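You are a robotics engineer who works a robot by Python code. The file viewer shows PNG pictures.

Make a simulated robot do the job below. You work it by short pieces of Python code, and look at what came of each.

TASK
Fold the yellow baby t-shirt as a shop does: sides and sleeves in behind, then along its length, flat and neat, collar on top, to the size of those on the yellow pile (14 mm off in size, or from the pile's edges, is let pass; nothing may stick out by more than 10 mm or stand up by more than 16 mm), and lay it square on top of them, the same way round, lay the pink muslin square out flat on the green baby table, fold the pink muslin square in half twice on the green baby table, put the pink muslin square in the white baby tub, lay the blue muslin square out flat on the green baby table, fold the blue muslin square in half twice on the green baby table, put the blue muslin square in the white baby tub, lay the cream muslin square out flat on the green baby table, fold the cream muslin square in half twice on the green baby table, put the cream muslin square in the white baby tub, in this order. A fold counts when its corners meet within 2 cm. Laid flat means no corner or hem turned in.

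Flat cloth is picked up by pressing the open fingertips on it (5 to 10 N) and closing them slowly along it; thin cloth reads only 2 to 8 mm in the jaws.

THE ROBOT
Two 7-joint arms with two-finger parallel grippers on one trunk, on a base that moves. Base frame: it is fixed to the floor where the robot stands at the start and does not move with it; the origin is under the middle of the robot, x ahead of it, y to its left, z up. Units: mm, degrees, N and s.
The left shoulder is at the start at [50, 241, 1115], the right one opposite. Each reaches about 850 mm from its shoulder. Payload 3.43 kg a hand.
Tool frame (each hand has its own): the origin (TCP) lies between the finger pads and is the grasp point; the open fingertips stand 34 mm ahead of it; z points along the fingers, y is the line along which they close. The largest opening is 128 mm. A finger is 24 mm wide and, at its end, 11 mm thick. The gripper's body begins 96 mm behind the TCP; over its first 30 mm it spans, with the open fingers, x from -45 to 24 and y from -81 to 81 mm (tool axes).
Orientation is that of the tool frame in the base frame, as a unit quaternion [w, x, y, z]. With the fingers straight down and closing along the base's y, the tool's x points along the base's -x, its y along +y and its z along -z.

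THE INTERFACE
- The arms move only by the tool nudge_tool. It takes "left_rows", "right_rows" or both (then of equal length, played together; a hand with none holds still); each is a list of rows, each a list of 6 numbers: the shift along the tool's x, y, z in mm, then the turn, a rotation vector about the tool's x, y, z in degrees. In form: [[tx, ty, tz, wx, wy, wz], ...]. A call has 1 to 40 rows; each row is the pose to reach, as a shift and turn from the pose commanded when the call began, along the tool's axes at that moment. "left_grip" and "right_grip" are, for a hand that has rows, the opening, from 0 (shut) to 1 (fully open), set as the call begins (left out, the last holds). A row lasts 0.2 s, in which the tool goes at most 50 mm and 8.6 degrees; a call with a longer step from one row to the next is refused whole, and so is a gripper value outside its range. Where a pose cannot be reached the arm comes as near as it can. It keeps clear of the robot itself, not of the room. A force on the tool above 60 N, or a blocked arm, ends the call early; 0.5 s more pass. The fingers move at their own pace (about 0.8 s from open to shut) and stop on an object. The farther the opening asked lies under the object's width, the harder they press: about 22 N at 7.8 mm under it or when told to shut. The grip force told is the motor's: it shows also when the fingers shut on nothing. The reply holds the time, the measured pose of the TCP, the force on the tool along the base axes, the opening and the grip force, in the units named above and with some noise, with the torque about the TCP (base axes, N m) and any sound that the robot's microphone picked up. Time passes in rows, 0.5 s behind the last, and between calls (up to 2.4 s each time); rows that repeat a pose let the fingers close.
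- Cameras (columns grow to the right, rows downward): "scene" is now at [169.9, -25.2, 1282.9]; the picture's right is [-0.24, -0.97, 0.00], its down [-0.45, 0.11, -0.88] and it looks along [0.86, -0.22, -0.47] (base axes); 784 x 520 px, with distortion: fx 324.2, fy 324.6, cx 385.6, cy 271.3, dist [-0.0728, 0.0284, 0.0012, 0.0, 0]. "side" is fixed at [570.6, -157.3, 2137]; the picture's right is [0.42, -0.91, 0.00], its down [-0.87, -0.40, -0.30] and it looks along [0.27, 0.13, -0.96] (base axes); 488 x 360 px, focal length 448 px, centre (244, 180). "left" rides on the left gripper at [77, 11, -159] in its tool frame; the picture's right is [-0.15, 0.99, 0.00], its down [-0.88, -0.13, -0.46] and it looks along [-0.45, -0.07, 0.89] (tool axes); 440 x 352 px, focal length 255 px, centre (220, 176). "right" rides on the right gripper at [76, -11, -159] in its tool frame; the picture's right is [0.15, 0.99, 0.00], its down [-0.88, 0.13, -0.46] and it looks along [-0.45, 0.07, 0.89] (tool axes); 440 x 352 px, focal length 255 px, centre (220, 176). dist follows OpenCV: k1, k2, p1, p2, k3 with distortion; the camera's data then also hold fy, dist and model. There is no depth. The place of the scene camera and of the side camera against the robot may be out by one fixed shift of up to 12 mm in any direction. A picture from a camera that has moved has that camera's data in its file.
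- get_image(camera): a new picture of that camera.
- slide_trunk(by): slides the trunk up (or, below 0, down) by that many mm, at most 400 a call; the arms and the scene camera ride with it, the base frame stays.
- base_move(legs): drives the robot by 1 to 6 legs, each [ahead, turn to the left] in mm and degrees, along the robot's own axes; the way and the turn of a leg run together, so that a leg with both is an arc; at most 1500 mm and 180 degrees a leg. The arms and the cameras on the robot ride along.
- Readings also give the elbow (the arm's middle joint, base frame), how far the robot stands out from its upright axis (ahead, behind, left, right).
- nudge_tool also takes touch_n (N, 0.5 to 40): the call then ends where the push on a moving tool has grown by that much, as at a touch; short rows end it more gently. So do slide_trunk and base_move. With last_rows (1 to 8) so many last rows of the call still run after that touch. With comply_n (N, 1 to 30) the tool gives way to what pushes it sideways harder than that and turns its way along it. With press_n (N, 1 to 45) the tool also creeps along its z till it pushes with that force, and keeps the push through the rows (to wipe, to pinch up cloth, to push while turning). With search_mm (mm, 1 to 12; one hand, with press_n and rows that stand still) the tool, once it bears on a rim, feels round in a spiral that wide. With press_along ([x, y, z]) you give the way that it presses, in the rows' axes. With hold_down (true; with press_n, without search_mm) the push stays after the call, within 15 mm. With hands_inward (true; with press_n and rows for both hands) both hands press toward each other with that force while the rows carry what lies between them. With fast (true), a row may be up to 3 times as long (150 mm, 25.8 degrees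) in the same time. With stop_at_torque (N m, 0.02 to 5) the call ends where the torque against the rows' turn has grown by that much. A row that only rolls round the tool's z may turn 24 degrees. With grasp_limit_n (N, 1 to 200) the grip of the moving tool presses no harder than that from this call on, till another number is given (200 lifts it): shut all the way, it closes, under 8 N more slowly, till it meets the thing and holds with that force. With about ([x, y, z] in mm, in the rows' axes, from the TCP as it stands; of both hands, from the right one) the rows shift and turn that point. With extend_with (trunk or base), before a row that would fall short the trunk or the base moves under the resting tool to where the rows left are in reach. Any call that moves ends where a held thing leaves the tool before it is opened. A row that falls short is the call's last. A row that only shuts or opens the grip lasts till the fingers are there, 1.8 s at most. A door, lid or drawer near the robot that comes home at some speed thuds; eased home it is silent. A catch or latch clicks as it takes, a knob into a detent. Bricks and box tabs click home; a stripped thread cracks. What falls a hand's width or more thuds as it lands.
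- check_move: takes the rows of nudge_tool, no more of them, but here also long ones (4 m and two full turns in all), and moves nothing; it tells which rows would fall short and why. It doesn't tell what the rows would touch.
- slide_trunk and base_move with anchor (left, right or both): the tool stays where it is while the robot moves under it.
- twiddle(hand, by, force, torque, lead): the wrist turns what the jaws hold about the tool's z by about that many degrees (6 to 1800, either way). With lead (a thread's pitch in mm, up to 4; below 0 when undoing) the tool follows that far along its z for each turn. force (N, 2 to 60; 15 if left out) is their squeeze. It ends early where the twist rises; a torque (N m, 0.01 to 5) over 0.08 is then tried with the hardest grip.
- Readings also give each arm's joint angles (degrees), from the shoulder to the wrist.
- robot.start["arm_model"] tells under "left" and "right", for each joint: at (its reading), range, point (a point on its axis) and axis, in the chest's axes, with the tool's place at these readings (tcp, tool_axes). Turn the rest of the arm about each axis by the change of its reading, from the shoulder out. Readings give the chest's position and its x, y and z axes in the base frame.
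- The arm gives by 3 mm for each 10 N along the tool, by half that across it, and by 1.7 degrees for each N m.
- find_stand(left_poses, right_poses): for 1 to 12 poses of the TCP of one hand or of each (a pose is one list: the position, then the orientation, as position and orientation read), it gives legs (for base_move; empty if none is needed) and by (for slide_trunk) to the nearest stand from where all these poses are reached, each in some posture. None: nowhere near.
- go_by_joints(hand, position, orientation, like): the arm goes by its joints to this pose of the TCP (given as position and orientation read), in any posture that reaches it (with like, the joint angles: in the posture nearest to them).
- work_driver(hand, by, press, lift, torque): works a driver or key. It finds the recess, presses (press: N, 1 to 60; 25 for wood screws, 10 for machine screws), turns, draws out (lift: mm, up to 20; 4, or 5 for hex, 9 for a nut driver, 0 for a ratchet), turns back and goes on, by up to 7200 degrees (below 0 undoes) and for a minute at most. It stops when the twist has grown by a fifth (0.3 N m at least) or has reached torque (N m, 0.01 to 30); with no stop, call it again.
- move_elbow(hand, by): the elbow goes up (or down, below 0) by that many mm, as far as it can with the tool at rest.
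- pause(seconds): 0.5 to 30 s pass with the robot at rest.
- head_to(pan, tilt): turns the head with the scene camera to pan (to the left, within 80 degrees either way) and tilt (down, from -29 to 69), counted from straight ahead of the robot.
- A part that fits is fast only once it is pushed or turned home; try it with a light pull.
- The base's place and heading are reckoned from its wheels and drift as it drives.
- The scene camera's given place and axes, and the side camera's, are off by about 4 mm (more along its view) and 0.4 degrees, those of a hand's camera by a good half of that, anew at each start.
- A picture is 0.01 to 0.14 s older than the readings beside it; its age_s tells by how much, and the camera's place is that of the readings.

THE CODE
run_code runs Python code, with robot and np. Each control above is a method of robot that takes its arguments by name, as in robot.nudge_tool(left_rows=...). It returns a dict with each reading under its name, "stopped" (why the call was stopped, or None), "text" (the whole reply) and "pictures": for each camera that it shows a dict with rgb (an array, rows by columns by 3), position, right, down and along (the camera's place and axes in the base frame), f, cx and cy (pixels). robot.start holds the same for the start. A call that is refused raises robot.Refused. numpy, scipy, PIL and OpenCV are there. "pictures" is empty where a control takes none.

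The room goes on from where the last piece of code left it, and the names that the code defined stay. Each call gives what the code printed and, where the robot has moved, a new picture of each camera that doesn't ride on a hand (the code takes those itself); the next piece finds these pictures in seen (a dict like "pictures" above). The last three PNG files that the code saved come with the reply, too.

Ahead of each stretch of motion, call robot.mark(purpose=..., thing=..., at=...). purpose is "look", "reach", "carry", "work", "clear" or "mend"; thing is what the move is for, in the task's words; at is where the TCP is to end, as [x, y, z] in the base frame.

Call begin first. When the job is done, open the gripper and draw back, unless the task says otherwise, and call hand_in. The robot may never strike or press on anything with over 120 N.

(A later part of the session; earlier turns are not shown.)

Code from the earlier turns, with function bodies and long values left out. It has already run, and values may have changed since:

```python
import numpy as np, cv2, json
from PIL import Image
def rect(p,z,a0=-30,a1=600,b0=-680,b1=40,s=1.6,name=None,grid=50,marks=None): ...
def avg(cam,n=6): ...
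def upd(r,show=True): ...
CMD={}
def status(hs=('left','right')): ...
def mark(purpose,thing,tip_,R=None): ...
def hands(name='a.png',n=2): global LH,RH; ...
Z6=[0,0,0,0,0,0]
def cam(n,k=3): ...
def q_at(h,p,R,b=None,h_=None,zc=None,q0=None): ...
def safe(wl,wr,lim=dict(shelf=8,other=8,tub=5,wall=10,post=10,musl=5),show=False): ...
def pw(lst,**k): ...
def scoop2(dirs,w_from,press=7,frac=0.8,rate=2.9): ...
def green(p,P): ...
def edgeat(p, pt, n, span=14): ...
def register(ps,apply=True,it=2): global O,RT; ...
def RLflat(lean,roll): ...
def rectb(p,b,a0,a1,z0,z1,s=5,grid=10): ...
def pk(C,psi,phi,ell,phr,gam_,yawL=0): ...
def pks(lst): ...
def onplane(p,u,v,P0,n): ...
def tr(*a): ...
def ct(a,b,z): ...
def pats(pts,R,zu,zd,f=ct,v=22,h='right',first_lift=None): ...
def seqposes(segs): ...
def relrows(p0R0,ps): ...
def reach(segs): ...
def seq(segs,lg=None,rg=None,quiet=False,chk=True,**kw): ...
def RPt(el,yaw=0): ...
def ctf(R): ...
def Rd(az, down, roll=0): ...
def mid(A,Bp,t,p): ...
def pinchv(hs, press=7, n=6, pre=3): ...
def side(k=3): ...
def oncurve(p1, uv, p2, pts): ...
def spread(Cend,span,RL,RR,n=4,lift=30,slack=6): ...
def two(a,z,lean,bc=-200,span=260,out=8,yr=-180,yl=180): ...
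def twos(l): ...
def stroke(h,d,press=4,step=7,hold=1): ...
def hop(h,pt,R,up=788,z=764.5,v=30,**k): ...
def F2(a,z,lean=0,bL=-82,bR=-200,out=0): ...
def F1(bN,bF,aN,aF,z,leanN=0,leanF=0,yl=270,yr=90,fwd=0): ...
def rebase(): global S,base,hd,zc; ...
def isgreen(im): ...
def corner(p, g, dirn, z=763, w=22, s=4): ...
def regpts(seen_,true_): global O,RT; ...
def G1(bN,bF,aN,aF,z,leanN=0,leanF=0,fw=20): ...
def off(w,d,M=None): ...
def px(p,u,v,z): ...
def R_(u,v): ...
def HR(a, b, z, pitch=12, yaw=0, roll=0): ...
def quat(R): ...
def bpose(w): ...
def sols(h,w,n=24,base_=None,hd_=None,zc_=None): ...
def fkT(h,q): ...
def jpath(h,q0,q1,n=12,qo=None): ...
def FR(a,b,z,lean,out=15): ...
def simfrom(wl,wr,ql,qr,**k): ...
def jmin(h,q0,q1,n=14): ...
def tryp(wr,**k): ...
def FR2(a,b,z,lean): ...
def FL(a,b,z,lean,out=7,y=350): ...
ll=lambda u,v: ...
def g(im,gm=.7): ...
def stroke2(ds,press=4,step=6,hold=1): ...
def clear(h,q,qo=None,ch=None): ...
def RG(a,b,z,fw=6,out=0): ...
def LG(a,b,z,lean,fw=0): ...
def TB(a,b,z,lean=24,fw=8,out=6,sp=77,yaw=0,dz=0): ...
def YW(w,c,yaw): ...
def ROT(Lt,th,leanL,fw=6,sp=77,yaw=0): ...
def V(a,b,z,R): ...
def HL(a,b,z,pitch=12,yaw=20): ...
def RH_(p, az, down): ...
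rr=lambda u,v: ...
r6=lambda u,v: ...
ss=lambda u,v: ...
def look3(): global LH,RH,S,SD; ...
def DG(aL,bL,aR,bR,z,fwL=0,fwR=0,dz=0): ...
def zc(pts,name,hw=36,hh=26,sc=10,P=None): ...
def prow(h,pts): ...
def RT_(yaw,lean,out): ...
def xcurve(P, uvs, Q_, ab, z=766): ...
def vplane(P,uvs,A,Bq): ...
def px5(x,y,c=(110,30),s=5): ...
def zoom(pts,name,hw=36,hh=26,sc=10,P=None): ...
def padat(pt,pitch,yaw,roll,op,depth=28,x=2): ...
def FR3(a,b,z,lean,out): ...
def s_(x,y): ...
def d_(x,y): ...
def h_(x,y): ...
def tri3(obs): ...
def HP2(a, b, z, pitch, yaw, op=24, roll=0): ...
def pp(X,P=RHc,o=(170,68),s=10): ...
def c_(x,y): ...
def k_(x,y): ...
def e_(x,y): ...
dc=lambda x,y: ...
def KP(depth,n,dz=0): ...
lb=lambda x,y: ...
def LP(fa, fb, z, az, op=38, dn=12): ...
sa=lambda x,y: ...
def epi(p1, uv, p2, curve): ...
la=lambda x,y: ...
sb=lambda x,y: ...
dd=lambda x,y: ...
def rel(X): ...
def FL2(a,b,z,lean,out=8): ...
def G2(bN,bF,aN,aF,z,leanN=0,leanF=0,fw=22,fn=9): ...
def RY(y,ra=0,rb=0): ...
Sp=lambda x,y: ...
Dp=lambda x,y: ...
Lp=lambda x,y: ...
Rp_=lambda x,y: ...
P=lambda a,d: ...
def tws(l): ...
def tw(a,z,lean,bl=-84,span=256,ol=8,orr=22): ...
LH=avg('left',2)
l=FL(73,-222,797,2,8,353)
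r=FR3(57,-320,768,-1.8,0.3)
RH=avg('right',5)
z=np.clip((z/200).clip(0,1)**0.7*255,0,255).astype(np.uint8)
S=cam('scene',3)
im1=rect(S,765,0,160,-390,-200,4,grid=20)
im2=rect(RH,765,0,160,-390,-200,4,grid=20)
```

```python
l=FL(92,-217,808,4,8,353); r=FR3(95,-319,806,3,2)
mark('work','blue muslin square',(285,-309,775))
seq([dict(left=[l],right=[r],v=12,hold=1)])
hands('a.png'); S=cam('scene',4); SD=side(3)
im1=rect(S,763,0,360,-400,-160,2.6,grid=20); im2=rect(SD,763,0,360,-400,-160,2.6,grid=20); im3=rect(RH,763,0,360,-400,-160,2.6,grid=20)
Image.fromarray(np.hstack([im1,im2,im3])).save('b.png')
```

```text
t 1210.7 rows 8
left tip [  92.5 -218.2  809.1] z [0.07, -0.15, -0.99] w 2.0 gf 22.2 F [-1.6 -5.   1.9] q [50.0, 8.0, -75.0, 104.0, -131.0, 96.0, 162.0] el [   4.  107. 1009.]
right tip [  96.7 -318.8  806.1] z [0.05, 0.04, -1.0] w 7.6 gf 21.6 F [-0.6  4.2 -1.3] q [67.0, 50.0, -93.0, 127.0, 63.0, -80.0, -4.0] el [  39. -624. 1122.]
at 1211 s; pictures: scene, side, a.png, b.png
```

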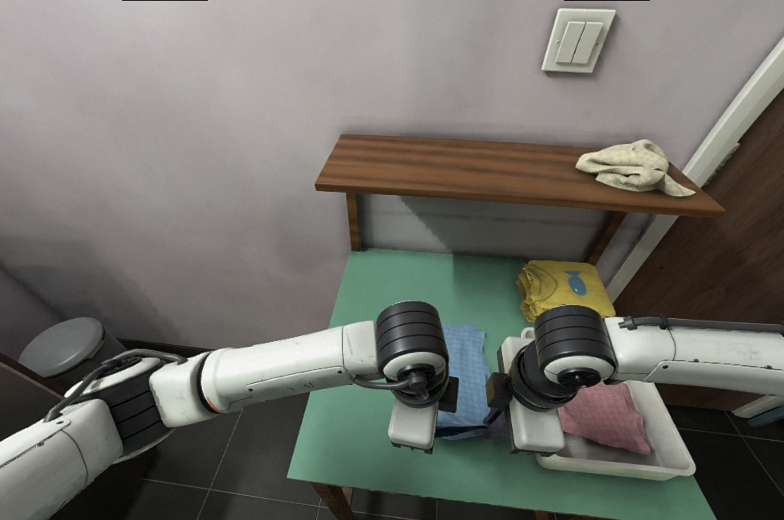

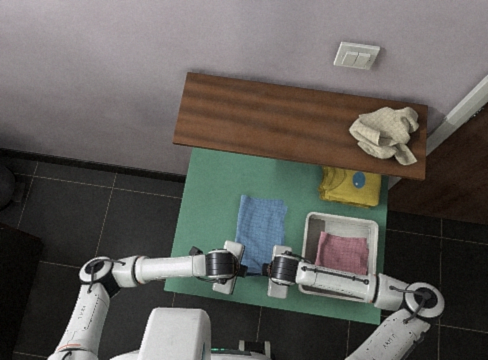

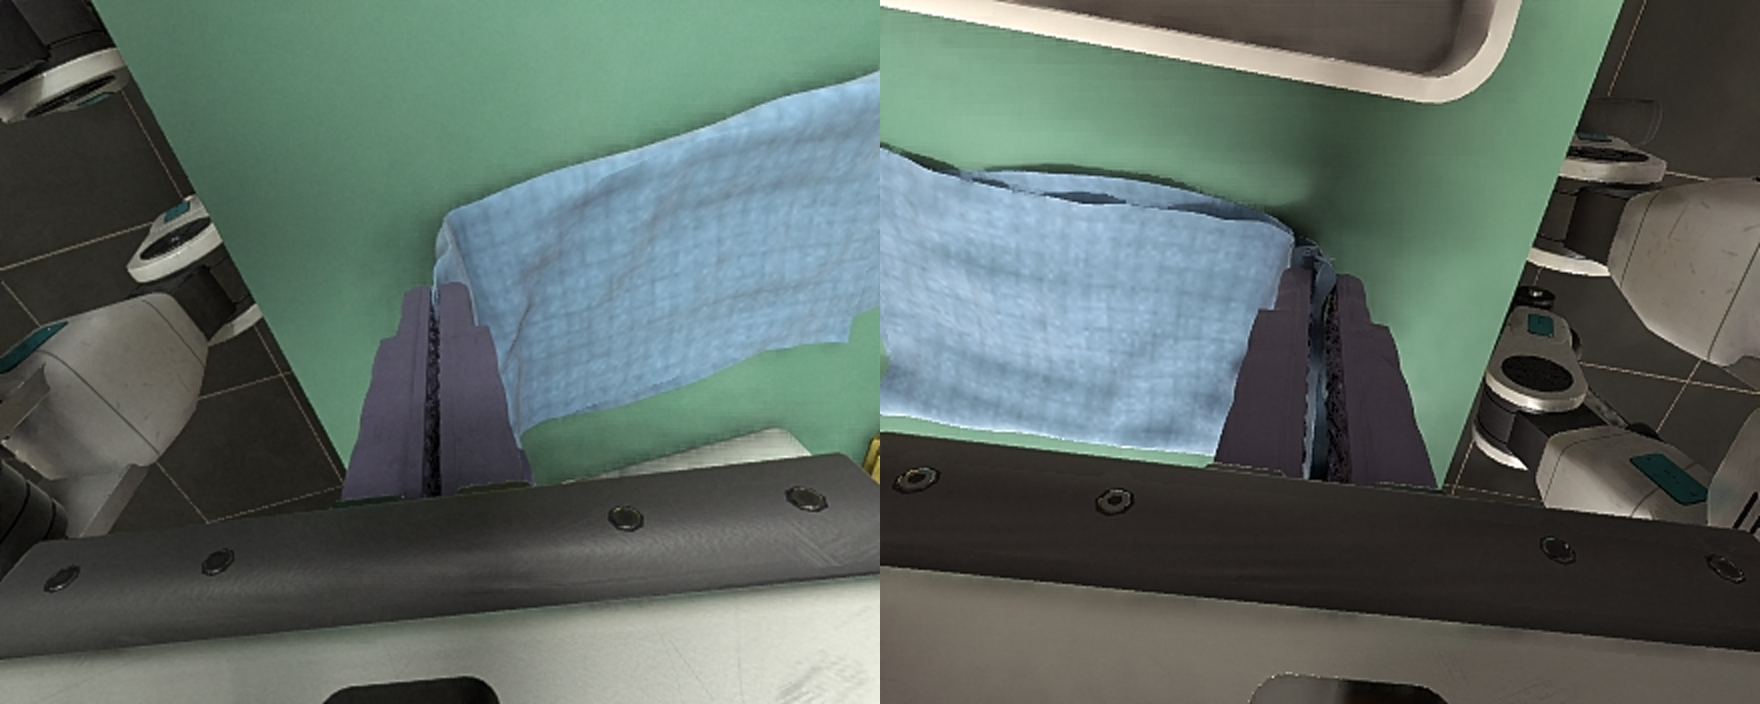

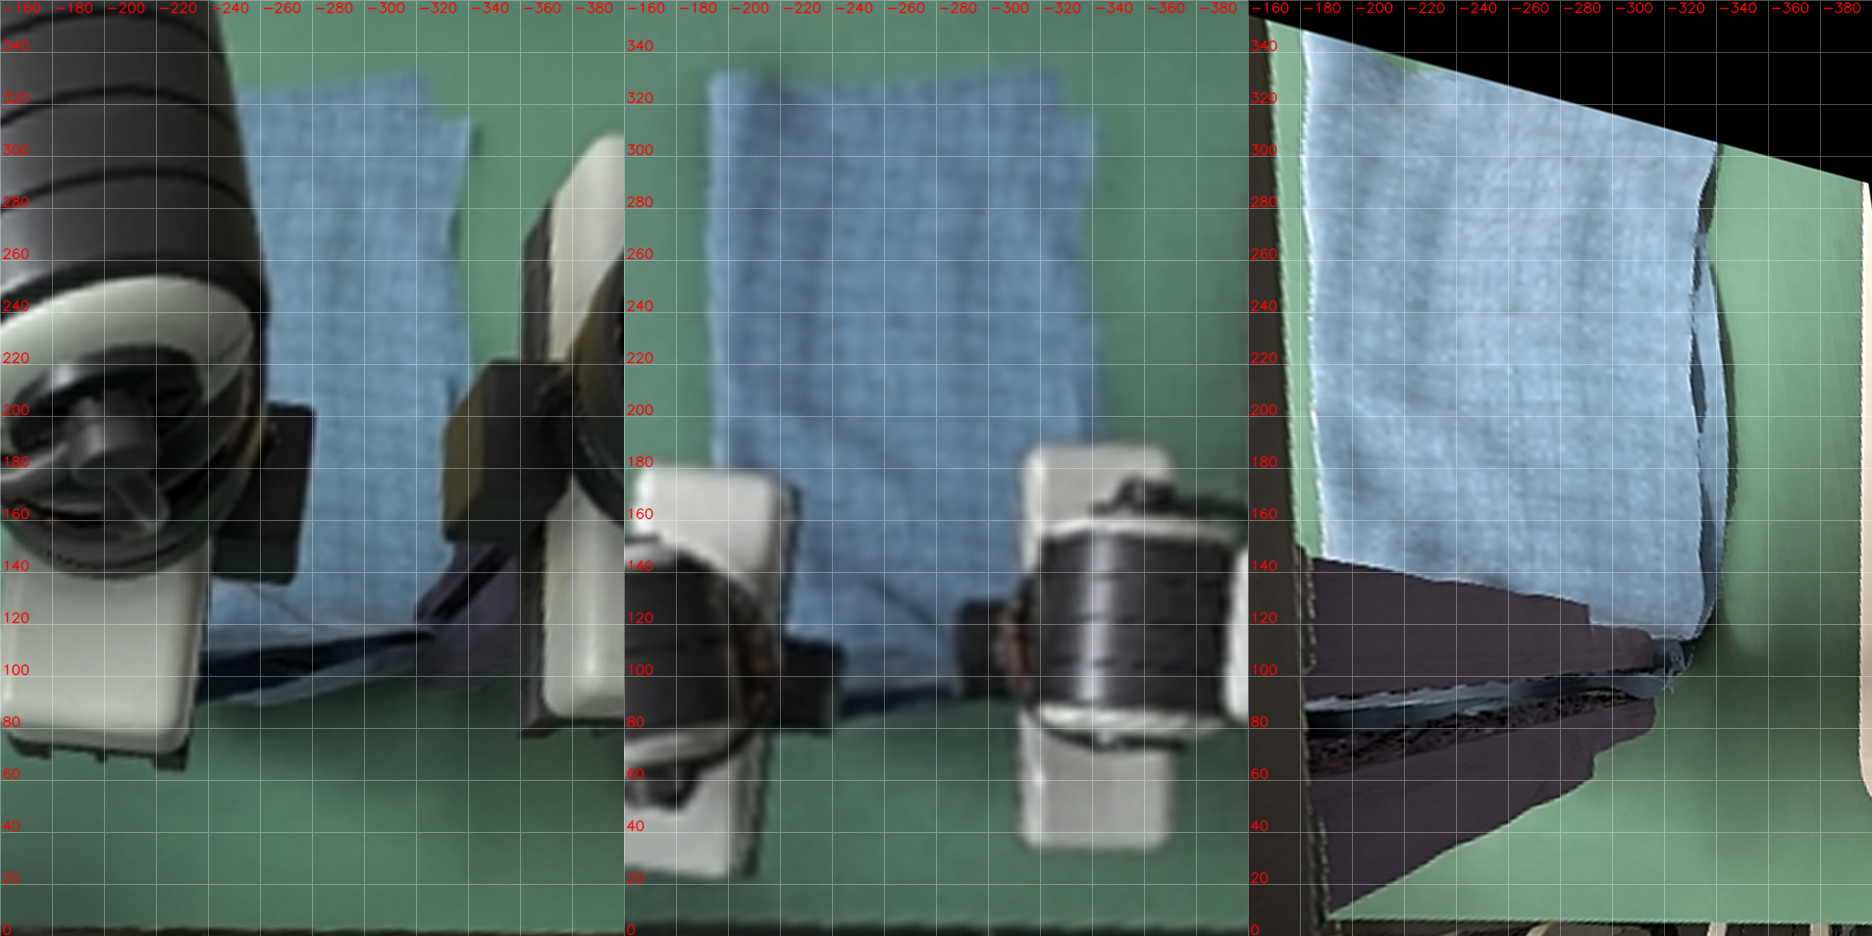

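```python
WL=[FL(133,-221,836,3,8,353),FL(183,-222,844,0,8,353),FL(224,-222,815,-4,8,353),FL(237,-222,781,-4,8,353)]
WR=[FR3(135,-318,835,2,2),FR3(185,-318,842,-1,2),FR3(226,-318,810,-6,1),FR3(239,-317,768,-6.5,0)]
print(safe(WL+[FL(252,-213,781,-4,8,353)],WR+[FR3(254,-308,763,-6.5,0)]))
print(reach([dict(left=WL,right=WR,v=20)]))
```

```text
{'shelf': 18.0, 'musl': 58.0, 'tub': 61.0, 'table': 0.0, 'wall': 214.0, 'post': 226.0, 'pile': 106.0, 'other': 20.0}
None
(13, 'every row is in reach')
at 1211 s; pictures: scene, side
```

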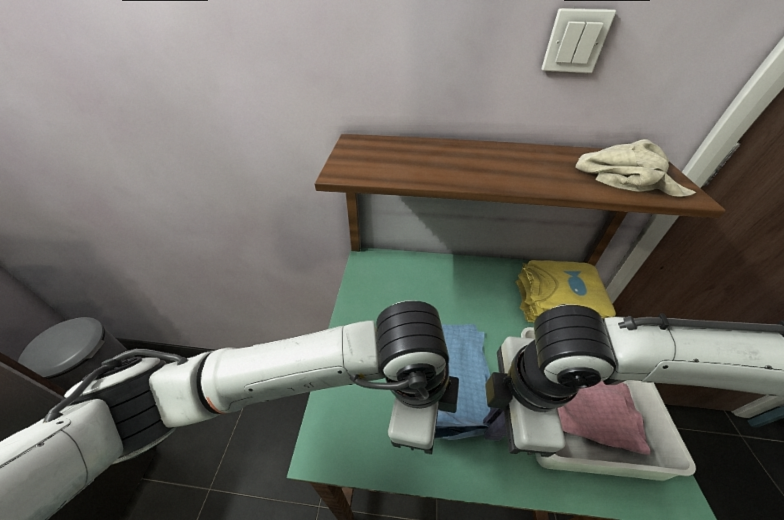

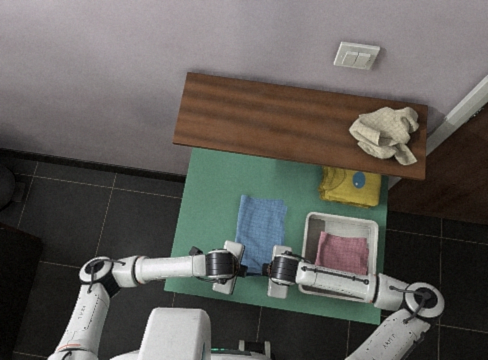

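```python
WL[-1]=FL(243,-221,780,-4,8,353)
seq([dict(left=WL,right=WR,v=20)])
hands('a.png'); S=cam('scene',4); SD=side(3)
im1=rect(S,763,100,360,-400,-160,2.6,grid=20); im2=rect(SD,763,100,360,-400,-160,2.6,grid=20); im3=rect(RH,763,100,360,-400,-160,2.6,grid=20)
Image.fromarray(np.hstack([im1,im2,im3])).save('b.png')
```

```text
t 1213.7 rows 13
left tip [ 242.9 -219.3  778.6] z [-0.07, -0.13, -0.99] w 2.0 gf 21.7 F [0.3 0.  2.8] q [61.0, -9.0, -69.0, 48.0, -120.0, 86.0, 129.0] el [  44.   21. 1067.]
right tip [ 239.8 -319.2  768.8] z [-0.11, 0.0, -0.99] w 7.6 gf 22.1 F [-1.1  2.1  1.1] q [69.0, 33.0, -89.0, 81.0, 79.0, -80.0, -35.0] el [  87. -547. 1111.]
at 1214 s; pictures: scene, side, a.png, b.png
```

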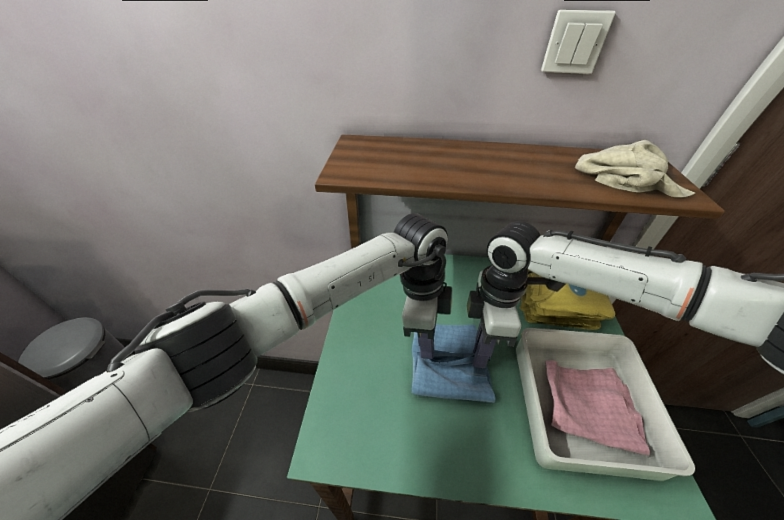

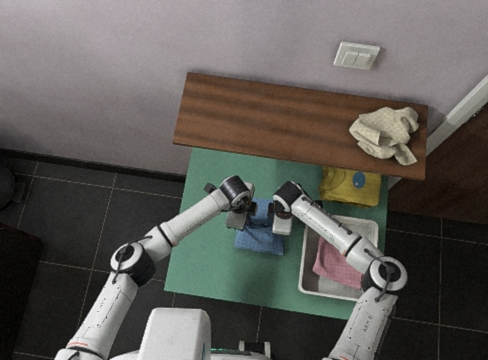

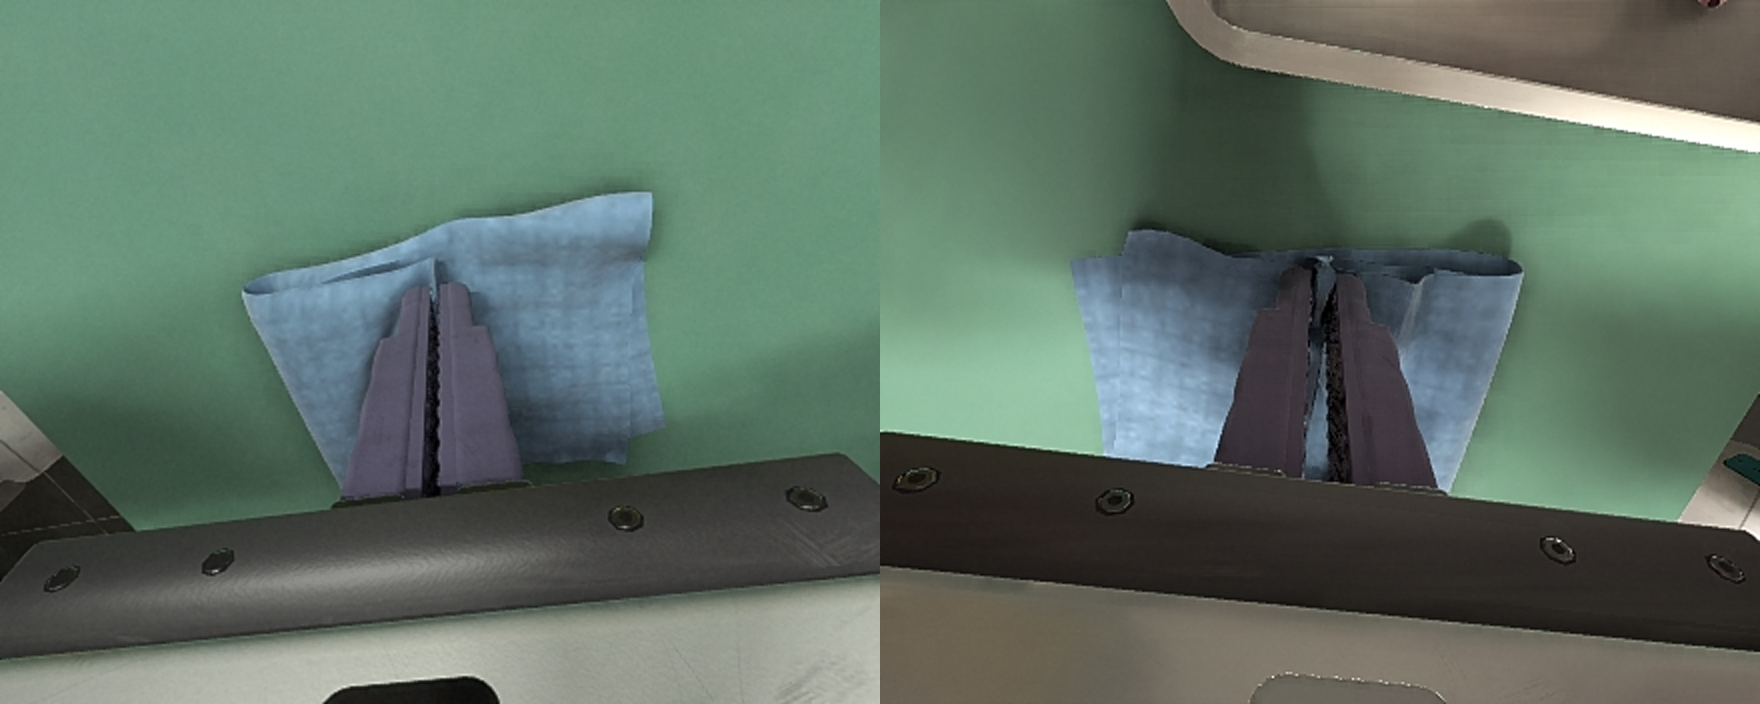

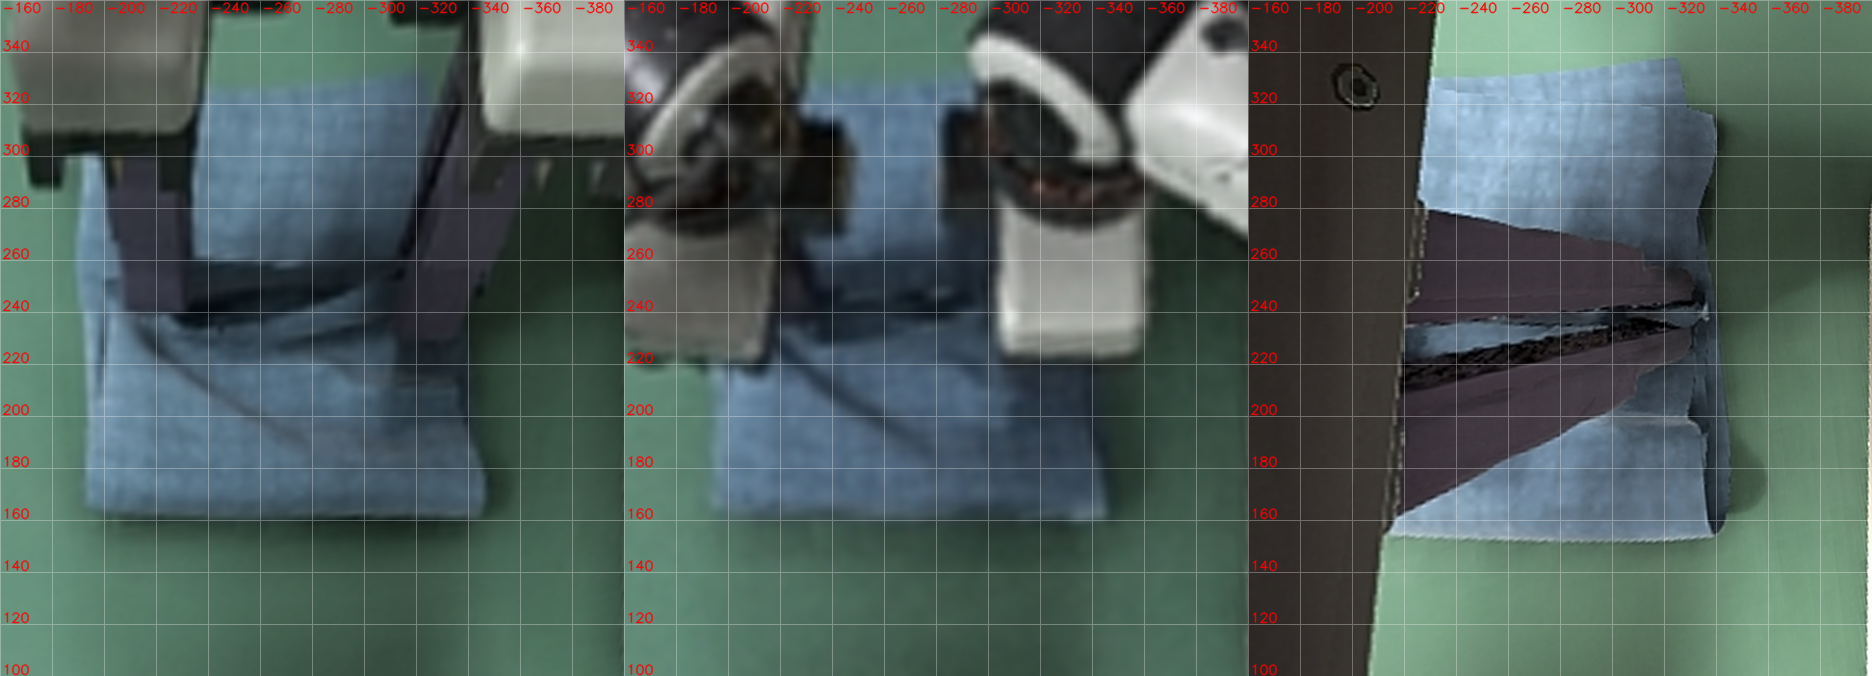

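```python
seq([dict(right=[FR3(239.5,-316,765.5,-6.5,0)],v=4)],quiet=True)
upd(robot.nudge_tool(right_rows=[Z6]*2,press_n=5)); CMD['right']=None; status(['right'])
stroke('right',(19,8),press=5,step=5)
hands('a.png'); S=cam('scene',4); SD=side(3)
im1=rect(S,763,100,360,-400,-160,2.6,grid=20); im2=rect(SD,763,100,360,-400,-160,2.6,grid=20); im3=rect(RH,763,100,360,-400,-160,2.6,grid=20)
Image.fromarray(np.hstack([im1,im2,im3])).save('b.png')
```

```text
right tip [ 239.6 -316.2  764.4] z [-0.12, -0.0, -0.99] w 7.6 gf 22.2 F [-1.2  0.3  2.7] q [69.0, 32.0, -89.0, 79.0, 80.0, -80.0, -36.0] el [  89. -542. 1108.]
t 1217.2
right tip [ 256.8 -308.6  763.2] z [-0.12, -0.0, -0.99] w 5.8 gf 22.3 F [-3.5 -0.7  4.7] q [69.0, 29.0, -89.0, 73.0, 80.0, -81.0, -39.0] el [  95. -524. 1107.]
at 1217 s; pictures: scene, side, a.png, b.png
```

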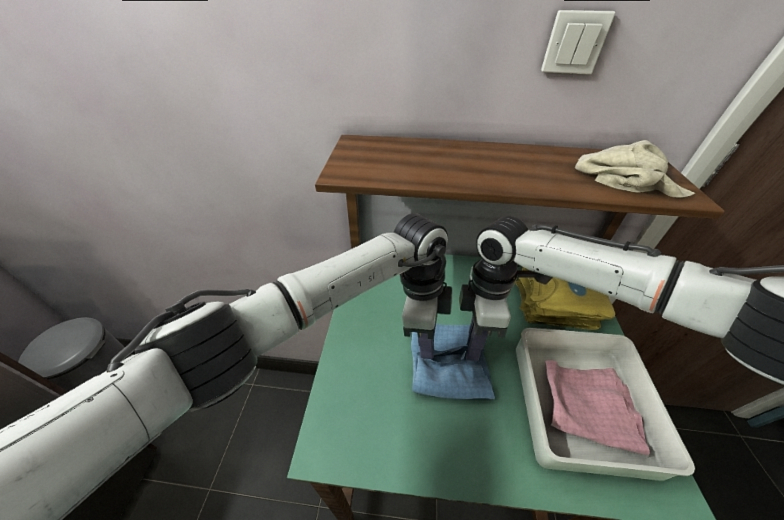

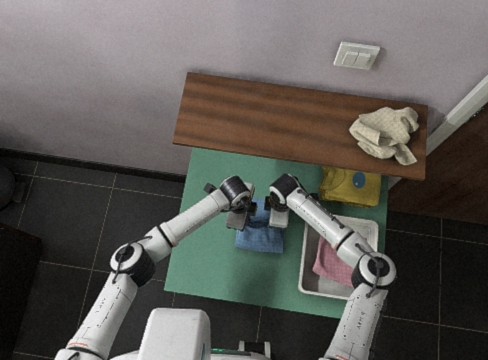

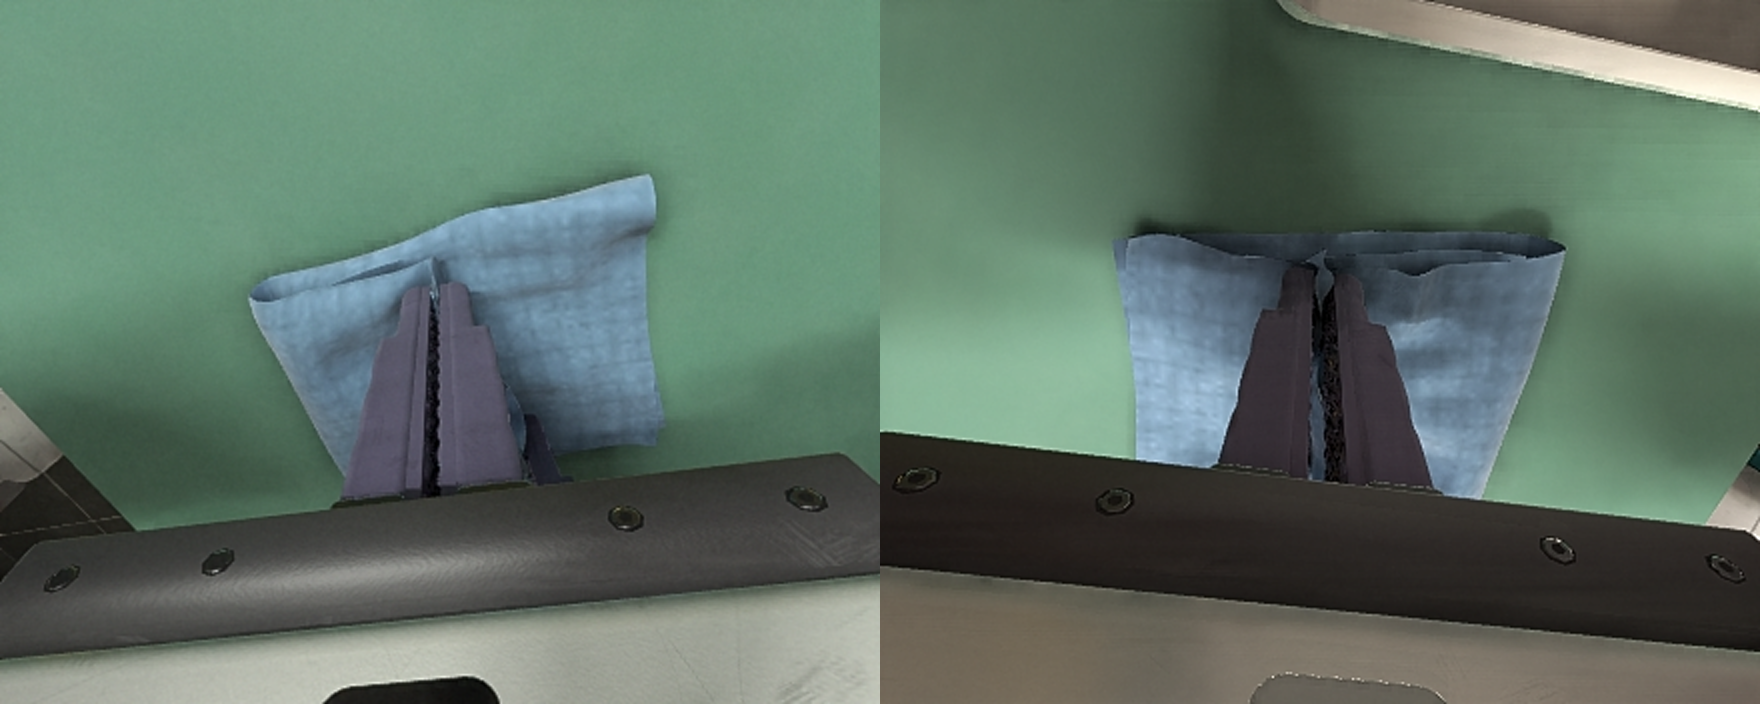

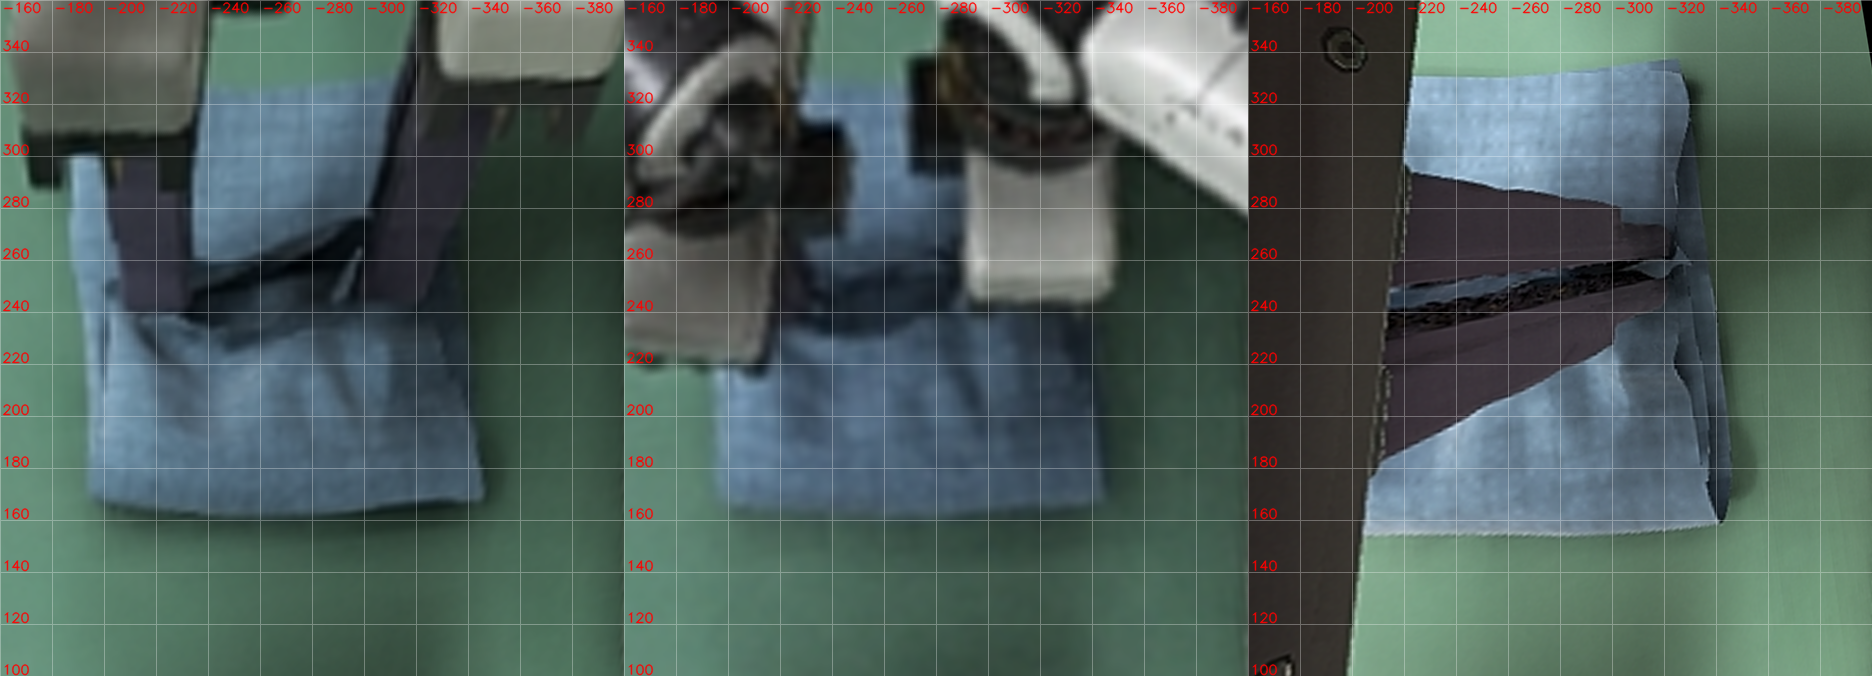

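```python
WL=[FL(258,-214,788,-1,8,353),FL(280,-209,788,3,8,353),FL(292,-207,776,5,8,353)]
WR=[FR3(260,-308,780,-3,1),FR3(279,-306,784,3,2),FR3(289,-305,771,5,2)]
safe(WL,WR)
seq([dict(left=WL,right=WR,v=10,hold=1)])
hands('a.png'); S=cam('scene',4); SD=side(3)
im1=rect(S,763,140,380,-380,-140,2.6,grid=20); im2=rect(LH,763,140,380,-380,-140,2.6,grid=20); im3=rect(RH,763,140,380,-380,-140,2.6,grid=20)
Image.fromarray(np.hstack([im1,im2,im3])).save('b.png')
```

```text
{'shelf': 13.0, 'musl': 53.0, 'tub': 71.0, 'table': 0.0, 'wall': 205.0, 'post': 216.0, 'pile': 109.0, 'other': 12.0}
t 1219.1 rows 9
left tip [ 292.2 -206.   775. ] z [0.08, -0.13, -0.99] w 2.0 gf 21.6 F [-0.8 -2.2  3.2] q [62.0, -8.0, -70.0, 47.0, -124.0, 78.0, 127.0] el [  46.   29. 1070.]
right tip [ 290.9 -304.   770.7] z [0.09, 0.04, -1.0] w 6.0 gf 22.3 F [ 0.   2.2 -0.5] q [69.0, 33.0, -88.0, 81.0, 71.0, -73.0, -34.0] el [  87. -545. 1109.]
at 1219 s; pictures: scene, side, a.png, b.png
```

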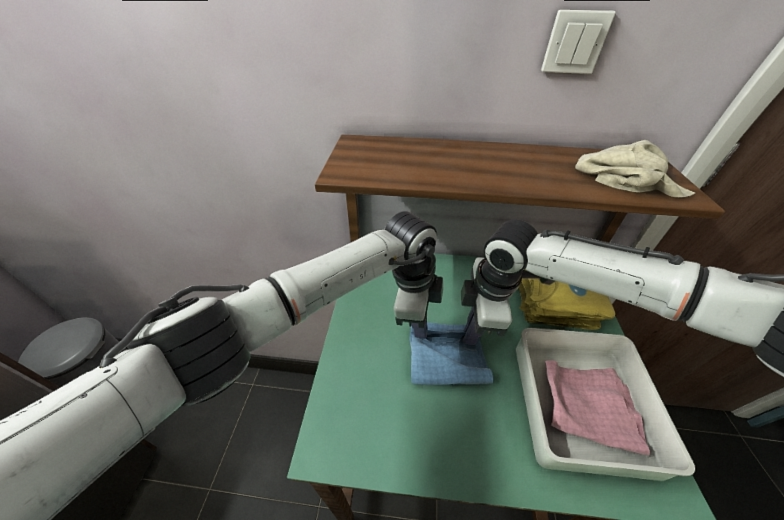

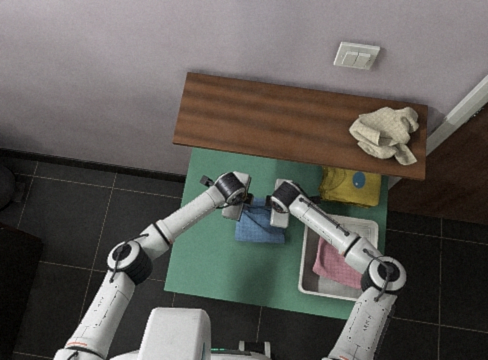

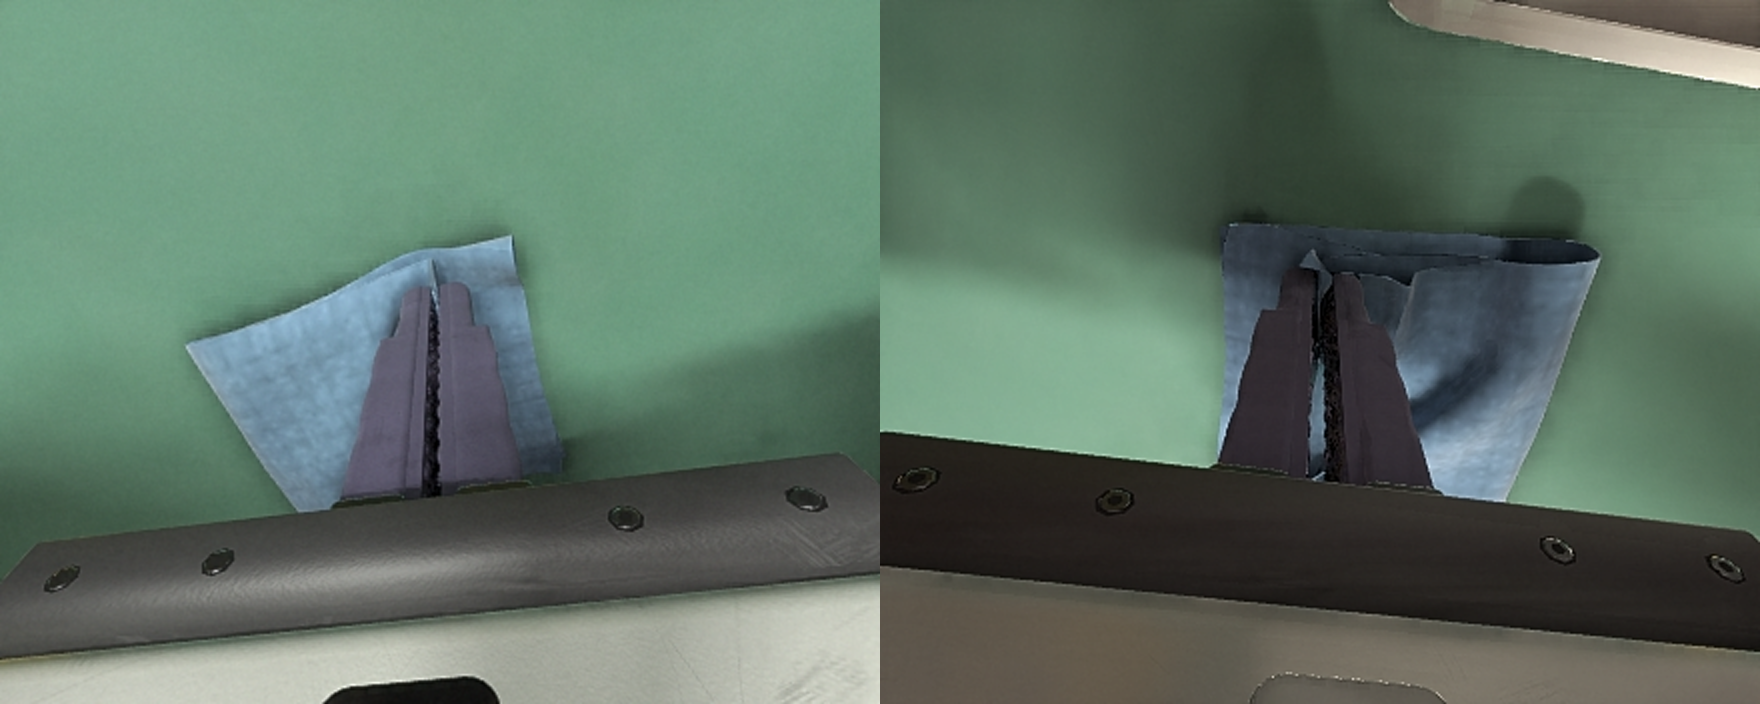

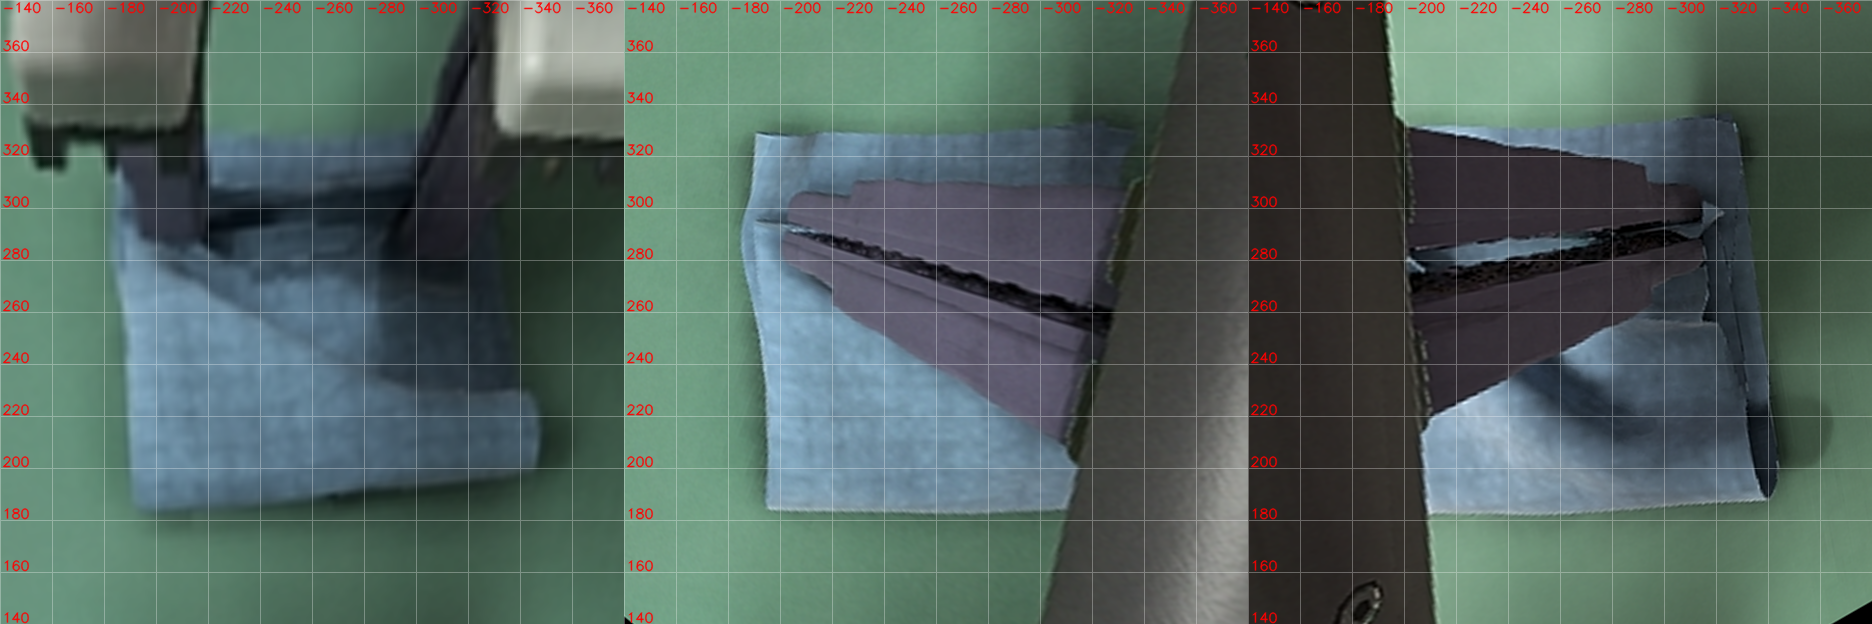

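```python
WL=[FL(305,-206,776,8,8,353)]
WR=[FR3(302,-308,772,8,2)]
safe(WL,WR)
seq([dict(left=WL,right=WR,v=5,hold=1)],lg=28,rg=28)
hands('a.png'); S=cam('scene',4); SD=side(3)
im1=rect(S,763,140,380,-380,-140,2.6,grid=20); im2=rect(LH,763,140,380,-380,-140,2.6,grid=20); im3=rect(RH,763,140,380,-380,-140,2.6,grid=20)
Image.fromarray(np.hstack([im1,im2,im3])).save('b.png')
```

```text
{'shelf': 30.0, 'musl': 72.0, 'tub': 72.0, 'table': 6.0, 'wall': 199.0, 'post': 212.0, 'pile': 109.0, 'other': 26.0}
t 1220.5 rows 6
left tip [ 305.3 -203.9  775.3] z [0.14, -0.14, -0.98] w 28.0 gf 0.1 F [ 0.2 -0.6  2.1] q [62.0, -6.0, -71.0, 49.0, -126.0, 76.0, 128.0] el [  45.   34. 1068.]
right tip [ 301.3 -308.3  771.6] z [0.14, 0.04, -0.99] w 27.8 gf 0.0 F [-0.2 -0.6 -0.8] q [69.0, 34.0, -89.0, 82.0, 68.0, -71.0, -32.0] el [  85. -550. 1110.]
at 1221 s; pictures: scene, side, a.png, b.png
```

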